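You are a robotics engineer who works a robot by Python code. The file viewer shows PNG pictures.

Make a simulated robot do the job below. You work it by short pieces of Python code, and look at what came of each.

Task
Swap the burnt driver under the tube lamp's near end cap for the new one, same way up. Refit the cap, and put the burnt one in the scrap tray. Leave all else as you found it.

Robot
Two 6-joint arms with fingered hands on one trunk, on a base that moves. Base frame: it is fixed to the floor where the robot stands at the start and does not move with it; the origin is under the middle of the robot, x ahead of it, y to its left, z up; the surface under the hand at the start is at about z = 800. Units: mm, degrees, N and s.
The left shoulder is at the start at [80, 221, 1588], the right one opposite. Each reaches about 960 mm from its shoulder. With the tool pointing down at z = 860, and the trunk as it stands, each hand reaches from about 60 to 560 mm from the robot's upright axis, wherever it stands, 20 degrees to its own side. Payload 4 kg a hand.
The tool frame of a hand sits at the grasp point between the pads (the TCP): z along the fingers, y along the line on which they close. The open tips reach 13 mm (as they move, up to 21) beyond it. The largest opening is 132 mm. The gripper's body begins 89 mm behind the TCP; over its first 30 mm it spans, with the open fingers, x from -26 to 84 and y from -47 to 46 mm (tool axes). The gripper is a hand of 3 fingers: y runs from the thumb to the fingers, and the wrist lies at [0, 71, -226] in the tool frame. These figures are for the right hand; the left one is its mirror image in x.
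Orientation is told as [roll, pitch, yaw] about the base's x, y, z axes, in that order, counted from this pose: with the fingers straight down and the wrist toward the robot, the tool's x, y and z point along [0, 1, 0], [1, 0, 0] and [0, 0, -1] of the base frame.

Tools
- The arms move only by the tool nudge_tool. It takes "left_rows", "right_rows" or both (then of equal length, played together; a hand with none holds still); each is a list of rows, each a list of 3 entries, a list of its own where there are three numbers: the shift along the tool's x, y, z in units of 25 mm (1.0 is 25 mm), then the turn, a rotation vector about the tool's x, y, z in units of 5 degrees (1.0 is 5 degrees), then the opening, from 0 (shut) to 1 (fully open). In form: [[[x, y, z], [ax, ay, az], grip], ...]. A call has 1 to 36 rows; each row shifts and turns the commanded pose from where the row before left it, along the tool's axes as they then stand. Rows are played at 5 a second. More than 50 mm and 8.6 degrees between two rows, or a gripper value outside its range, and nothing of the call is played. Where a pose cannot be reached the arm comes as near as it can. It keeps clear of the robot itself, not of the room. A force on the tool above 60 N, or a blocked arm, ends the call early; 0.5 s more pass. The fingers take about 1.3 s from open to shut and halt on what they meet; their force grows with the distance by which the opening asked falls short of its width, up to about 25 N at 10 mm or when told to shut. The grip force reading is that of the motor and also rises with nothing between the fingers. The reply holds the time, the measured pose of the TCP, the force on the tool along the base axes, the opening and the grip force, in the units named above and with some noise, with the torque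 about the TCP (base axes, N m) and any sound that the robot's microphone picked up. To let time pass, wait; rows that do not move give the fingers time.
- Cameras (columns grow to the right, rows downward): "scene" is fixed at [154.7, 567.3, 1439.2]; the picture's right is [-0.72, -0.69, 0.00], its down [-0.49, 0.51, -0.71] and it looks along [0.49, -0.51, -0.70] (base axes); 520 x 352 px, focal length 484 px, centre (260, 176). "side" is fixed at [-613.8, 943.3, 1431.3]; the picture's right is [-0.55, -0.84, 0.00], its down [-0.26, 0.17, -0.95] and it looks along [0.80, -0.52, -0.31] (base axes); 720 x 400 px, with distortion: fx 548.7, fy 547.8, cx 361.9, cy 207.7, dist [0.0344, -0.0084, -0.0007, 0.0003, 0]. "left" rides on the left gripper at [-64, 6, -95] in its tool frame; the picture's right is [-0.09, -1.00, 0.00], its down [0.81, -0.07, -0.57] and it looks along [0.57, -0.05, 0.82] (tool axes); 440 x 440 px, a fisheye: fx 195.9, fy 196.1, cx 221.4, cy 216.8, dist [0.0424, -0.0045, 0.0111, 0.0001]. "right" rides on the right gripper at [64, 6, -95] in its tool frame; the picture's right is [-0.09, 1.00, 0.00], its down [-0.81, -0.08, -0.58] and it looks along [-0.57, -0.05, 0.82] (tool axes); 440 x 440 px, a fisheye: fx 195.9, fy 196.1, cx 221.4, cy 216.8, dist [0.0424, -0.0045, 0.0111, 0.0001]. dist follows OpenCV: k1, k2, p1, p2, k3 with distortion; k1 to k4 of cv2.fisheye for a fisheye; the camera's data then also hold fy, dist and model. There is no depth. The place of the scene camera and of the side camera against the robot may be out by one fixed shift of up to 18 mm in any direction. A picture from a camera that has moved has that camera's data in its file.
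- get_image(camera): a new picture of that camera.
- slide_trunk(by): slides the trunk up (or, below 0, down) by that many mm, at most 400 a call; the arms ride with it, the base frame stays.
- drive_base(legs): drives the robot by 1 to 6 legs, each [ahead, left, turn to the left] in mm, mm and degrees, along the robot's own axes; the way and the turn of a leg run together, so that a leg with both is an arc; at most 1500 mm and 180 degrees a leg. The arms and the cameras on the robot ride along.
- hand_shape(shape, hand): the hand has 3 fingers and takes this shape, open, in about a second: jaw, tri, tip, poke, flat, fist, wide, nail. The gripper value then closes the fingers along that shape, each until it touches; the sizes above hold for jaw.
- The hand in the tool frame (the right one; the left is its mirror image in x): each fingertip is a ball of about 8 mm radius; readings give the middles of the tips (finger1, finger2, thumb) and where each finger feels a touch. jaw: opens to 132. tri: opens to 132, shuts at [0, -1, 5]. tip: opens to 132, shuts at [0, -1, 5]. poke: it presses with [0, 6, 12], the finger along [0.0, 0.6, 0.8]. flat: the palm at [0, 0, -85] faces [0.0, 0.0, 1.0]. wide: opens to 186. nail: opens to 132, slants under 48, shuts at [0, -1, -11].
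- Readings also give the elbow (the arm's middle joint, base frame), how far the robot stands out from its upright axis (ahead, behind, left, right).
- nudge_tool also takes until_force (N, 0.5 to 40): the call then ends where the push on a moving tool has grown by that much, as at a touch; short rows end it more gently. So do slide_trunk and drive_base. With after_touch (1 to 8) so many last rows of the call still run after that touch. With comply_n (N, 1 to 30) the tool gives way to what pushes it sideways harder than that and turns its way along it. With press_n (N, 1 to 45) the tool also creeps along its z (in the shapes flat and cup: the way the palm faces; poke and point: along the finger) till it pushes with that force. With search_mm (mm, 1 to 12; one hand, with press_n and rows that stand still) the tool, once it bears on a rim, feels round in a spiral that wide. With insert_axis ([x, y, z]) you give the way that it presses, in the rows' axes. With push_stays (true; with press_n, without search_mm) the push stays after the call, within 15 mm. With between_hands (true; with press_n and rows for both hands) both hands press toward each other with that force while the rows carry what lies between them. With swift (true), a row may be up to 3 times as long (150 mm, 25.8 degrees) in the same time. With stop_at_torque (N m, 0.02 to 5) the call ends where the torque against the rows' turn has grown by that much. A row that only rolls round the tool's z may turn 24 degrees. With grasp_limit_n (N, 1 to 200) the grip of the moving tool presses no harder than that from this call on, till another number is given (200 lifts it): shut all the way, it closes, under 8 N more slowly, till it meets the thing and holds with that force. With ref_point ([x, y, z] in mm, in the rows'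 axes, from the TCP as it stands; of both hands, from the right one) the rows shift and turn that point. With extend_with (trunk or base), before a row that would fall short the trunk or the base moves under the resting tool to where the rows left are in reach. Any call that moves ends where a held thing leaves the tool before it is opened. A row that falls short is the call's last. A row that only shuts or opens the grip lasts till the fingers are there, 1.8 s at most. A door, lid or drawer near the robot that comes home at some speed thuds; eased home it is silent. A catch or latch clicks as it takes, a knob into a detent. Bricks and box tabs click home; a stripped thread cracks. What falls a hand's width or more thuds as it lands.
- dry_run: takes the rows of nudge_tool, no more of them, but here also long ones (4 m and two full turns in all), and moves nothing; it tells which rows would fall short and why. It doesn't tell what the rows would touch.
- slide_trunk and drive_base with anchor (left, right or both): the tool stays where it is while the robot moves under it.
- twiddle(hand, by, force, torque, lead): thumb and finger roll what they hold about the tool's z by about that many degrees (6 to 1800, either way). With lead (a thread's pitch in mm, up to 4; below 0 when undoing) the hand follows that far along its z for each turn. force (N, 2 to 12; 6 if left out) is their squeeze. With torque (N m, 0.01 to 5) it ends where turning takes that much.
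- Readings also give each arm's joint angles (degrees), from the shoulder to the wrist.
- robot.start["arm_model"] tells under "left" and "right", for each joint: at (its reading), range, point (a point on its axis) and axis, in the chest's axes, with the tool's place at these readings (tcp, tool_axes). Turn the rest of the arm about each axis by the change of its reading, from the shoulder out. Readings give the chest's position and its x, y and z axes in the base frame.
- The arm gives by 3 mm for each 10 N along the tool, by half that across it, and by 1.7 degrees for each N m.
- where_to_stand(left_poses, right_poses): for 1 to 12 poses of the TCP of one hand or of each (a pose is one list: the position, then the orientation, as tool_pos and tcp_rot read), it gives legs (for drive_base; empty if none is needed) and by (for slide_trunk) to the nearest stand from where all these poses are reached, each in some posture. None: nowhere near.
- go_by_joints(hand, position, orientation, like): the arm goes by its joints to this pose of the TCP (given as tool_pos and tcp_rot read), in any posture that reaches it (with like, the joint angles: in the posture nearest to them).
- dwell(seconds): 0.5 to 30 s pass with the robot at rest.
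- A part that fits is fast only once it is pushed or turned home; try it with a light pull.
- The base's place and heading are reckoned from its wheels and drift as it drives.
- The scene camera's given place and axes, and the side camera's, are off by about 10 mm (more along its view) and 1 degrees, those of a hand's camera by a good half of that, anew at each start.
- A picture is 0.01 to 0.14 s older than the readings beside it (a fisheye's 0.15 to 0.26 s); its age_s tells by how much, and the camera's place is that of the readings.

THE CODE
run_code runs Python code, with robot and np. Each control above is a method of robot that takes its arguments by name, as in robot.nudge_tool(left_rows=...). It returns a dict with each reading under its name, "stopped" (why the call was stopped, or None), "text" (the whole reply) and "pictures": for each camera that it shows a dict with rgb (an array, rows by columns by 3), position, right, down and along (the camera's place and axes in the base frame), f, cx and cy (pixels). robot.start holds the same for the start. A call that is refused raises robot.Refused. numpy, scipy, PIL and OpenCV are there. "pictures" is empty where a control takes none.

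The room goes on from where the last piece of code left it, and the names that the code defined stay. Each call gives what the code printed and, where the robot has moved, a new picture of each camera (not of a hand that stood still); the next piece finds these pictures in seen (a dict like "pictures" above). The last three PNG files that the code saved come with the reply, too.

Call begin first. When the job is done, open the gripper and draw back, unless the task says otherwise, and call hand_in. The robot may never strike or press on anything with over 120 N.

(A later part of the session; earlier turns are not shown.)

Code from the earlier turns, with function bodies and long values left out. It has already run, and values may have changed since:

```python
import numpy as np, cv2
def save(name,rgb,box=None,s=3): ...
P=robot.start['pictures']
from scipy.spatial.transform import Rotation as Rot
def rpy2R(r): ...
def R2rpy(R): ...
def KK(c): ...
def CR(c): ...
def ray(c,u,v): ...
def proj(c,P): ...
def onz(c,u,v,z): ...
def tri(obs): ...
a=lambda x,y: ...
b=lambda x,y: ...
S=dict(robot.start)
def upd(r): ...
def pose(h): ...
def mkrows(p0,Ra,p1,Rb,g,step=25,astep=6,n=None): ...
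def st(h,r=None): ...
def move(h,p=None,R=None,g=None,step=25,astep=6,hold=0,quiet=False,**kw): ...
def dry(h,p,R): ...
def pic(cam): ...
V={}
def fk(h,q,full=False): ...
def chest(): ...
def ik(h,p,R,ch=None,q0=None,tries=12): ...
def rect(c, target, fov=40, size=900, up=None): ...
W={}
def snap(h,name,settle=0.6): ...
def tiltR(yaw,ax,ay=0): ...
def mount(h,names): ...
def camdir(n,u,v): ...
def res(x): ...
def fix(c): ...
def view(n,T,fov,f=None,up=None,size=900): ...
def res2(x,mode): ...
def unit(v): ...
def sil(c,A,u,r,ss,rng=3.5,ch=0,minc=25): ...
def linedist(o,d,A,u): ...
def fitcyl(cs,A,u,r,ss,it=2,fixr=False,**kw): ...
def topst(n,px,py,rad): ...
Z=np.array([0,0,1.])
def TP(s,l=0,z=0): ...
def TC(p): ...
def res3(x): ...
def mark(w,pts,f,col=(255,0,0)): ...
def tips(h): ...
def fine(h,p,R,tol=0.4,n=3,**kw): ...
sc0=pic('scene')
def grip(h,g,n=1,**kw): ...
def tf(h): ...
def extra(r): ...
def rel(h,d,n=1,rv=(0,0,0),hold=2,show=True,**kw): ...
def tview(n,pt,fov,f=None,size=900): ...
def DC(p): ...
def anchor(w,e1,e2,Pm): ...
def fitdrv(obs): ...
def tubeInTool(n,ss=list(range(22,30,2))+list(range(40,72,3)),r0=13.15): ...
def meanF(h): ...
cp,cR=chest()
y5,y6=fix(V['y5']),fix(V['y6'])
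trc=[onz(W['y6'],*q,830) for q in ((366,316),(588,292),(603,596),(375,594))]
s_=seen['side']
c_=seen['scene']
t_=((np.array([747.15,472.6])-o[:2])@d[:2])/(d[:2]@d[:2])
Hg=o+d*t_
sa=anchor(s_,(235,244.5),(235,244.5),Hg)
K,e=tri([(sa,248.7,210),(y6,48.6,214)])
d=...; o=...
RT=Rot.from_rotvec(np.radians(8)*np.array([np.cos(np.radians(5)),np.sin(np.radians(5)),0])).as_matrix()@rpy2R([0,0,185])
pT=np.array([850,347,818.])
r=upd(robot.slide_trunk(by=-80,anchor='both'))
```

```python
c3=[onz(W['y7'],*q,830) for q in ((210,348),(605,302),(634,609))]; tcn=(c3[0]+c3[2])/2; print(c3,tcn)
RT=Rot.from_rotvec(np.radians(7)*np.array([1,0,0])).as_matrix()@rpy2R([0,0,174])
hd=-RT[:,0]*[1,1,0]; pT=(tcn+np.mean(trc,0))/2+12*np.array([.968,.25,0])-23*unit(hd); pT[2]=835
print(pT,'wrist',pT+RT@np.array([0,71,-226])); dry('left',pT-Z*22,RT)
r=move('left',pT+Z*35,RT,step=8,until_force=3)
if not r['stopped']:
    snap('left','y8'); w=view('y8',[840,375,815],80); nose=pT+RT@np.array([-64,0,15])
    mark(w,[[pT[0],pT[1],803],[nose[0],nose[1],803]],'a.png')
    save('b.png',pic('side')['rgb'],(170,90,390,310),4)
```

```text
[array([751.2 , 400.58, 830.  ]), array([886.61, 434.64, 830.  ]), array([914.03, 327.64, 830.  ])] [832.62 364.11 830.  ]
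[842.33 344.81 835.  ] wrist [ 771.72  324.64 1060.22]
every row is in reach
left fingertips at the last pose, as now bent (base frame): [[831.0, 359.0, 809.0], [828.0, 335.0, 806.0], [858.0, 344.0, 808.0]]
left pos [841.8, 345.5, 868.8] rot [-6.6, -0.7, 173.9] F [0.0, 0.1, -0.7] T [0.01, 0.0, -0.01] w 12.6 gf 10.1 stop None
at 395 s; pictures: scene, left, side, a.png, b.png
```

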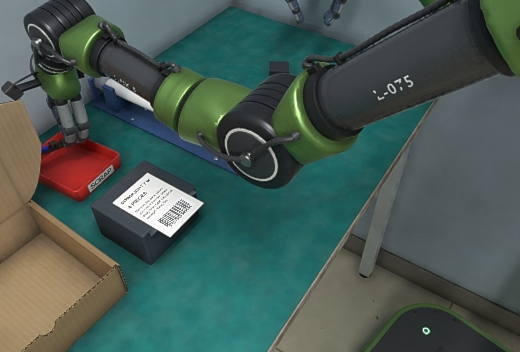

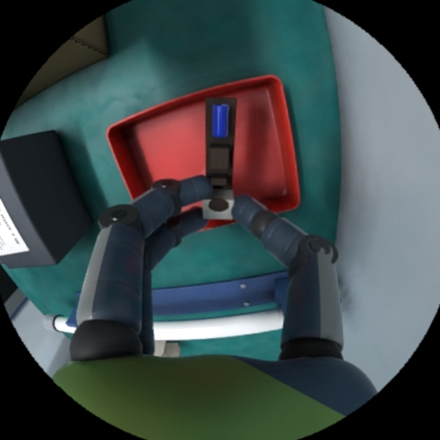

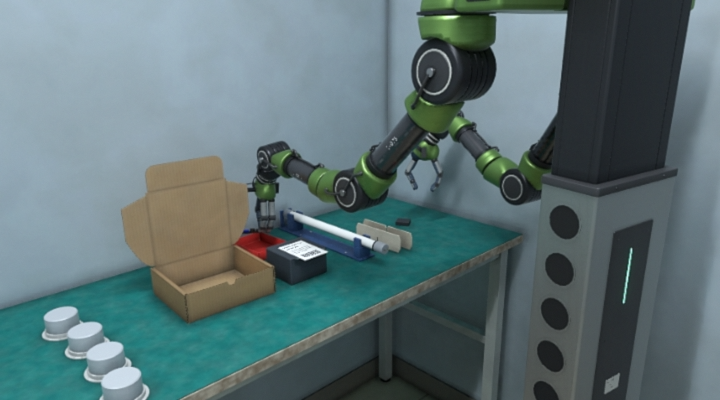

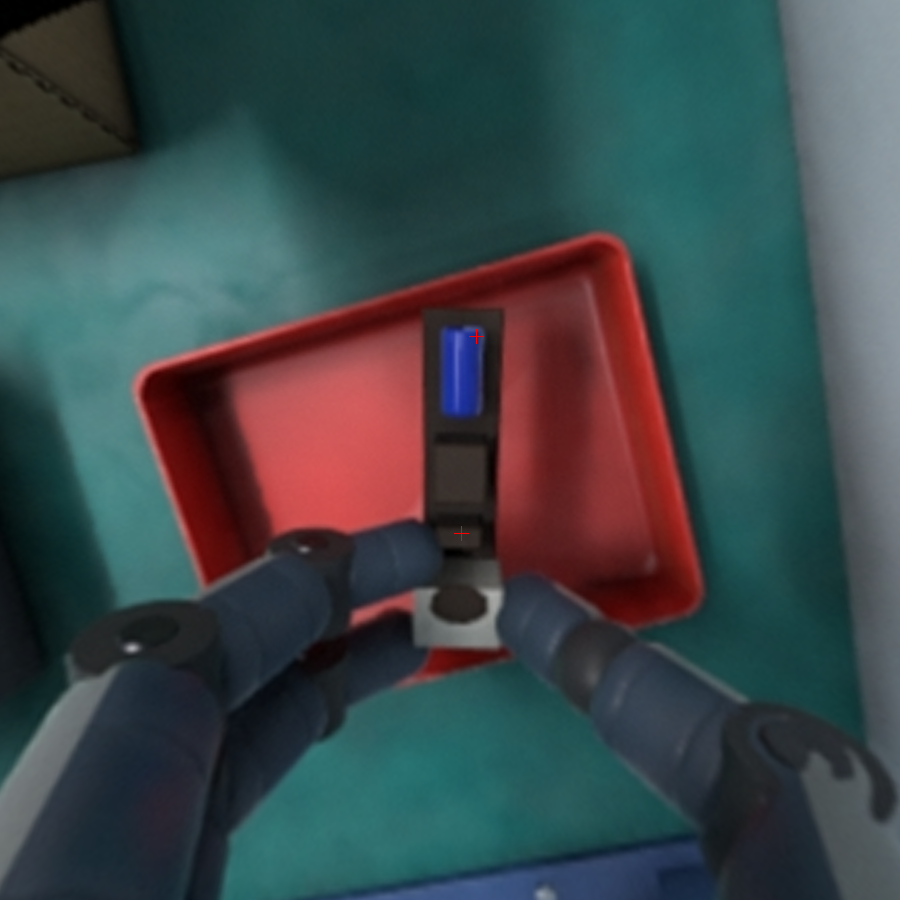

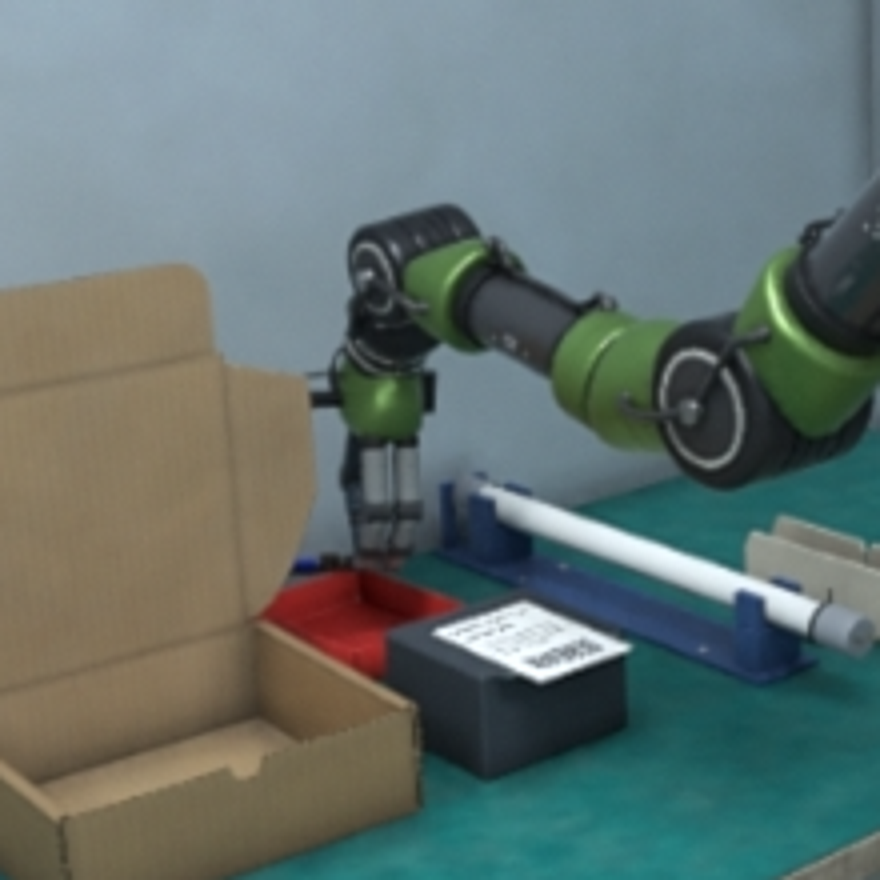

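```python
pT[1]-=2
r=move('left',[pT[0],pT[1],828],RT,step=5,until_force=2.5)
if not r['stopped']: r=move('left',[pT[0],pT[1],811],RT,step=1.5,until_force=2.0)
snap('left','y9'); view('y9',[840,375,815],90,'a.png')
if S['left_tool_pos'][2]<823:
    for g in (0.12,0.18,0.24):
        r=grip('left',g,2)
        if 'heard' in r['text']: extra(r)
    st('left'); p,R=pose('left')
    r=move('left',p+Z*80,R,step=8,until_force=4); extra(r)
    snap('left','y10'); view('y10',[840,365,810],60,'b.png')
```

```text
left pos [841.7, 342.6, 829.4] rot [-7.1, -0.5, 174.1] F [-0.2, 0.2, 0.5] T [0.01, -0.01, 0.0] w 12.6 gf 10.2 stop None
left pos [843.6, 343.3, 820.2] rot [-7.0, -0.5, 174.1] F [-0.3, 0.9, 1.7] T [-0.02, -0.01, 0.03] w 12.6 gf 10.4 stop stopped in row 9 (left hand): the force on the tool changed by as much as was asked; the commanded pose now lies on the row's line, as far along as the tool got
left pos [843.8, 343.1, 820.0] rot [-7.3, -1.0, 174.0] F [0.3, -0.9, -0.6] T [-0.01, -0.01, 0.0] w 30.8 gf 0.2 stop None
left pos [844.0, 343.1, 899.8] rot [-7.3, -0.9, 174.0] F [-0.1, -0.1, 0.0] T [0.03, -0.03, 0.0] w 30.8 gf 0.1 stop None
  > left joints allow a turn about the tool's z of: [80.0, 0.0]
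at 407 s; pictures: scene, left, side, a.png, b.png
```

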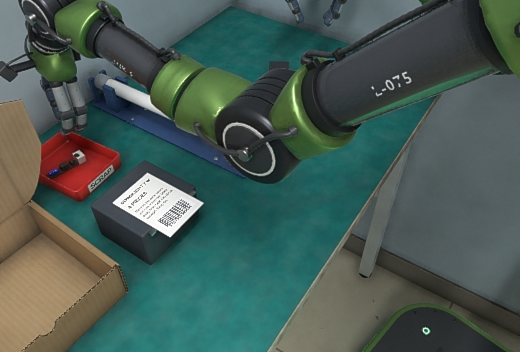

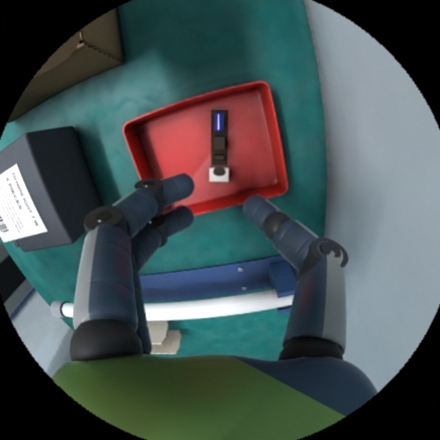

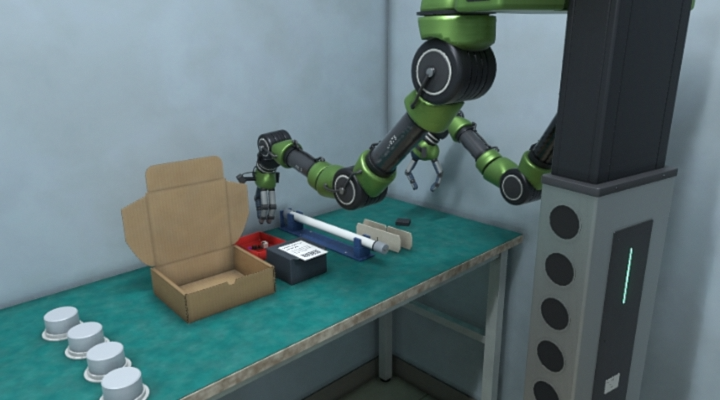

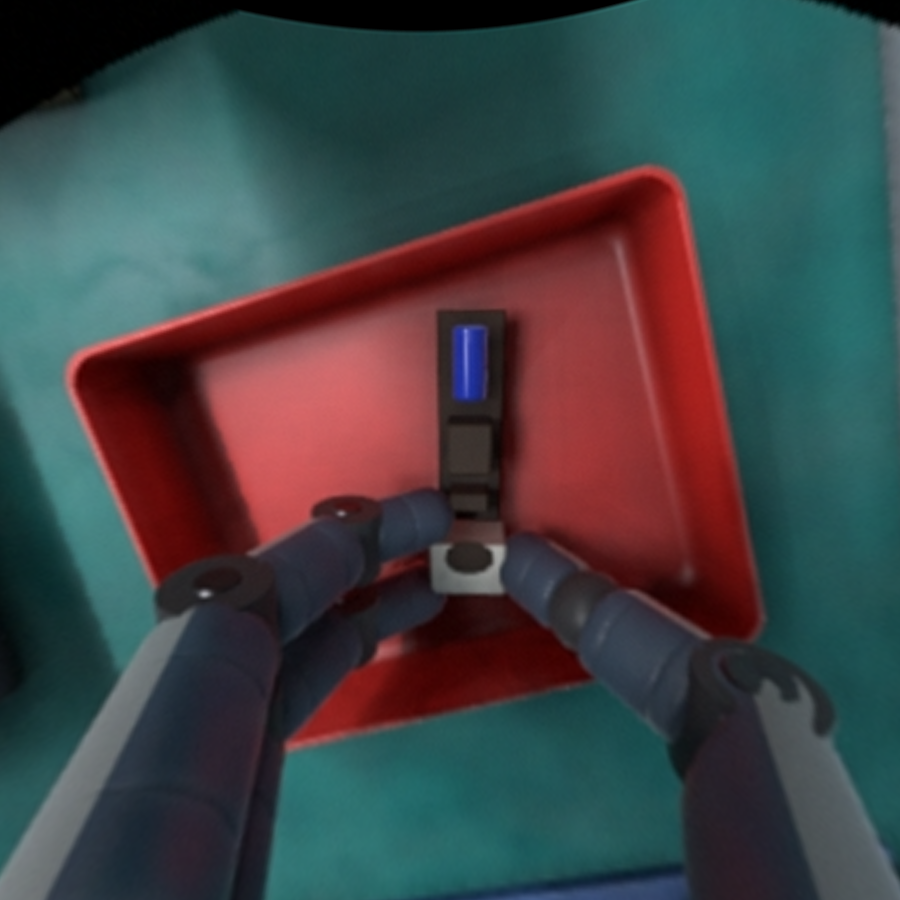

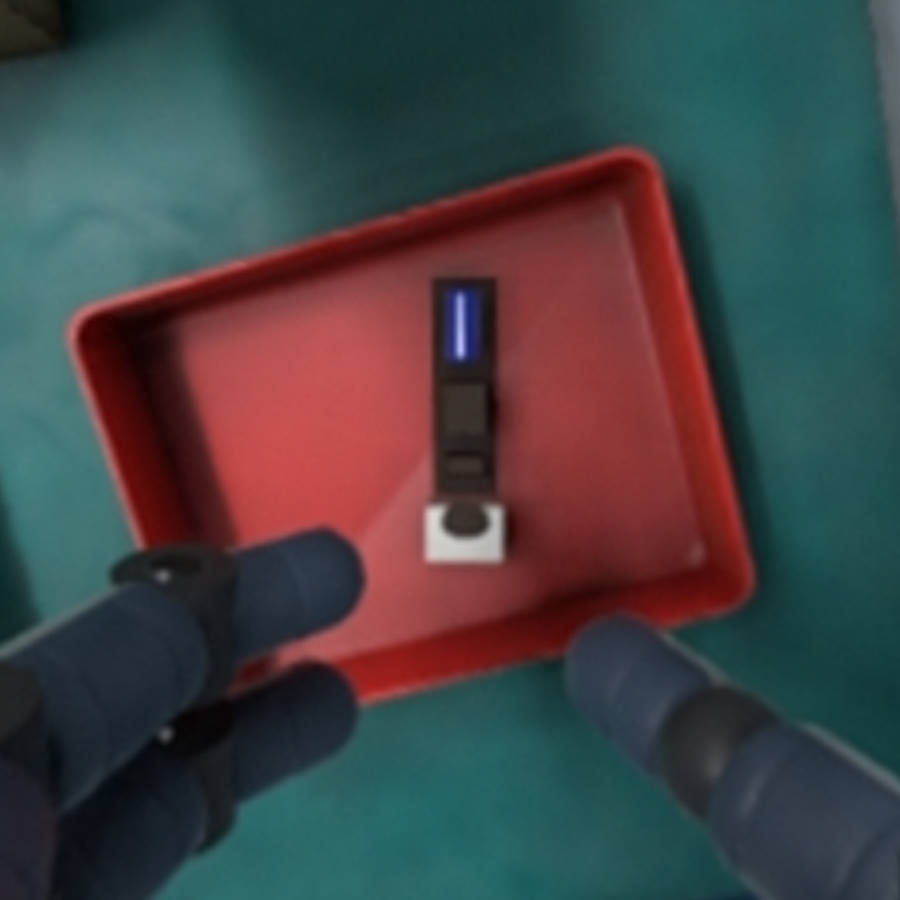

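```python
p,R=pose('left'); move('left',[830,280,940],R,step=12)
r=upd(robot.slide_trunk(by=160)); extra(r)
move('left',[650,250,1100],[0,0,150],g=1.0)
move('right',[600,-150,1100],[0,0,-130],g=1.0)
r=upd(robot.drive_base(legs=[[-150,0,0]])); extra(r); st('left'); st('right')
upd(robot.dwell(seconds=1))
f1=pic('scene'); f2=pic('side')
save('a.png',np.vstack([P['side']['rgb'][150:330,110:450],f2['rgb'][150:330,110:450]]),None,3)
save('b.png',np.vstack([sc0['rgb'][50:270,0:340],f1['rgb'][50:270,0:340]]),None,2.5)
```

```text
left pos [830.0, 279.2, 939.1] rot [-7.3, -1.0, 174.0] F [0.1, -0.6, 0.5] T [0.04, -0.04, 0.01] w 30.8 gf 0.0 stop None
left pos [650.9, 249.0, 1101.2] rot [0.0, 0.0, 150.0] F [-0.7, -0.1, 0.0] T [0.01, 0.01, 0.03] w 131.6 gf 0.0 stop None
right pos [600.1, -150.9, 1100.6] rot [0.1, -0.3, -130.0] F [0.5, 1.1, -0.8] T [0.01, 0.01, 0.0] w 131.8 gf 0.1 stop None
left pos [504.1, 250.9, 1101.6] rot [0.1, -0.1, 150.1] F [-0.1, 0.1, 0.0] T [-0.01, -0.04, -0.03] w 131.6 gf 0.1 stop None
right pos [453.7, -149.0, 1098.9] rot [-0.2, -0.1, -129.8] F [-0.7, 0.3, -0.9] T [0.01, 0.02, 0.01] w 131.8 gf 0.1 stop None
at 419 s; pictures: scene, right, left, side, a.png, b.png
```

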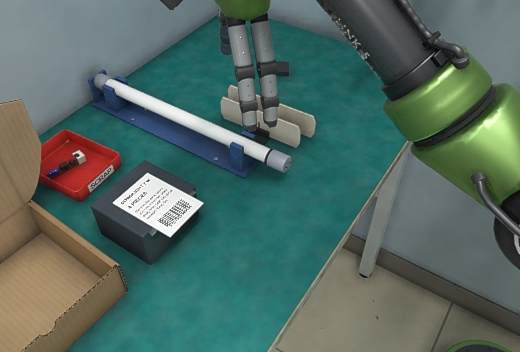

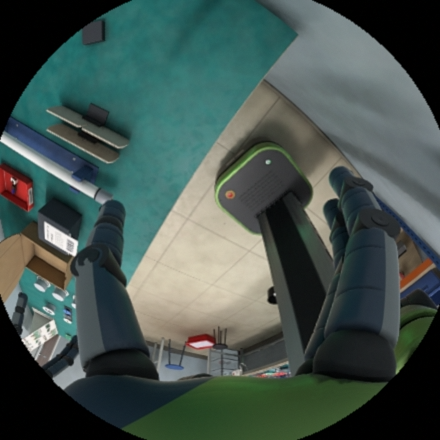

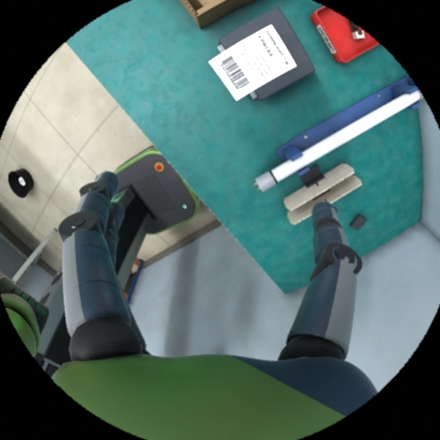

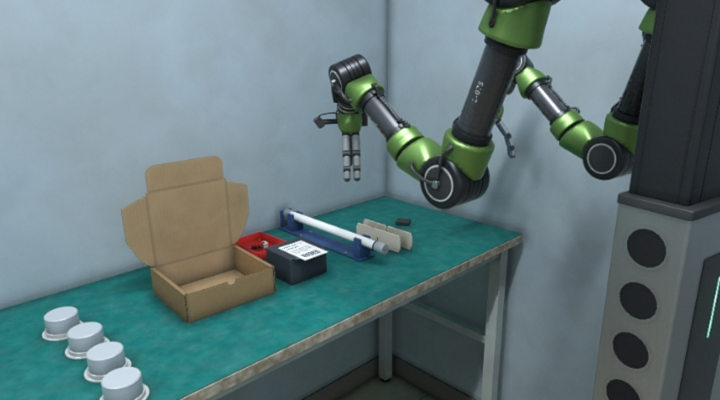

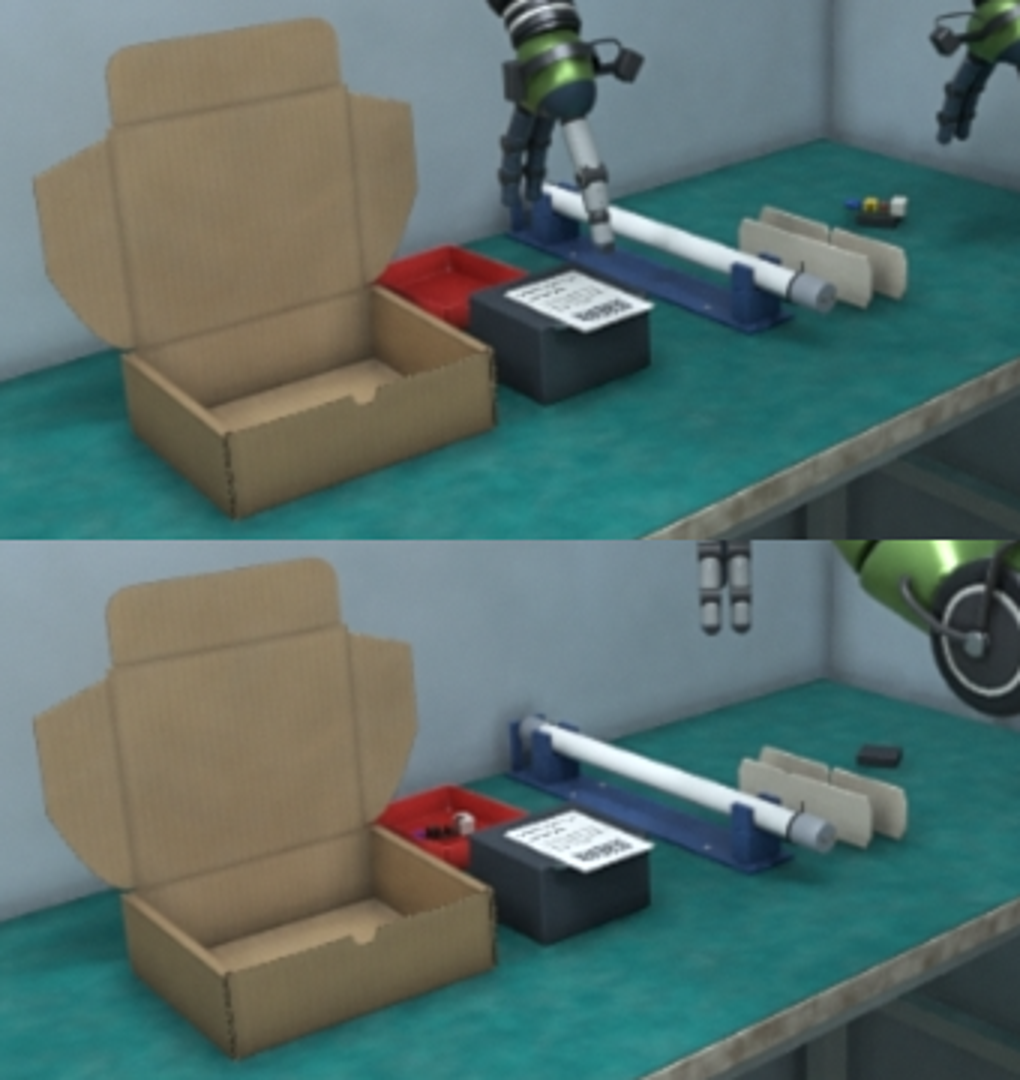

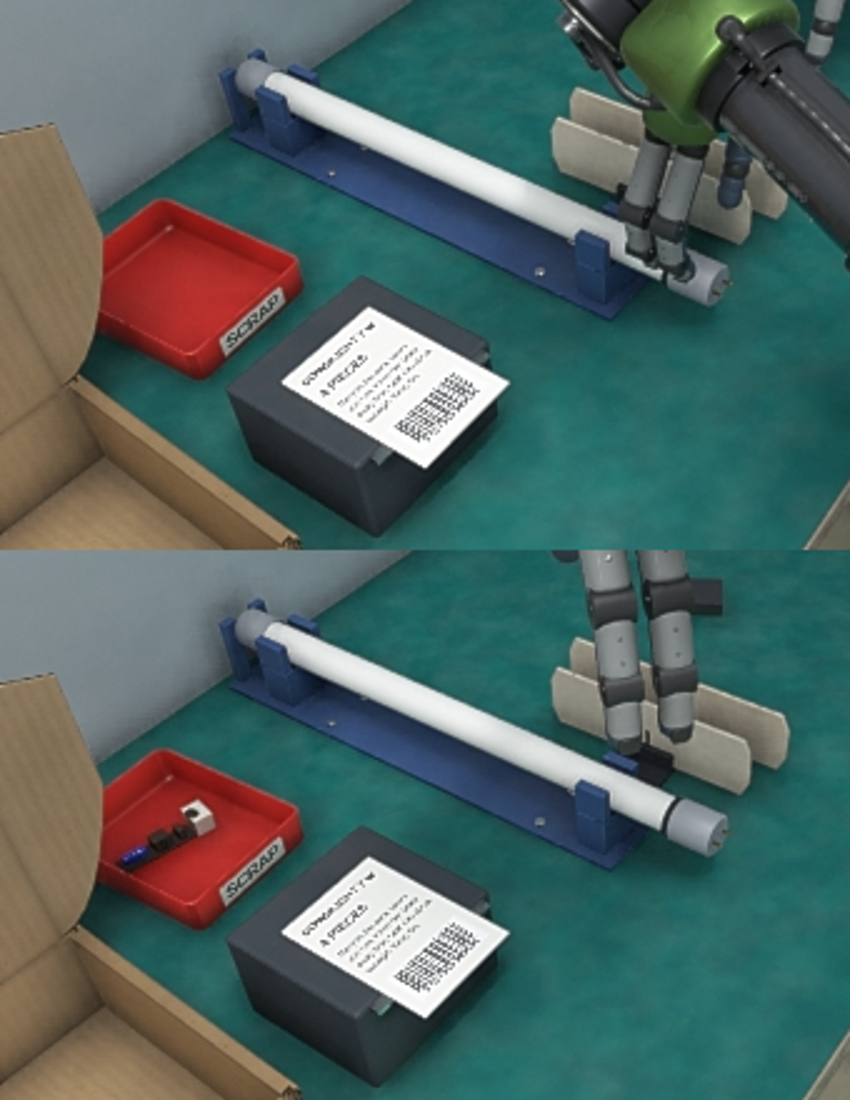

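Request:
hand_in()

```text
Handed in.
```

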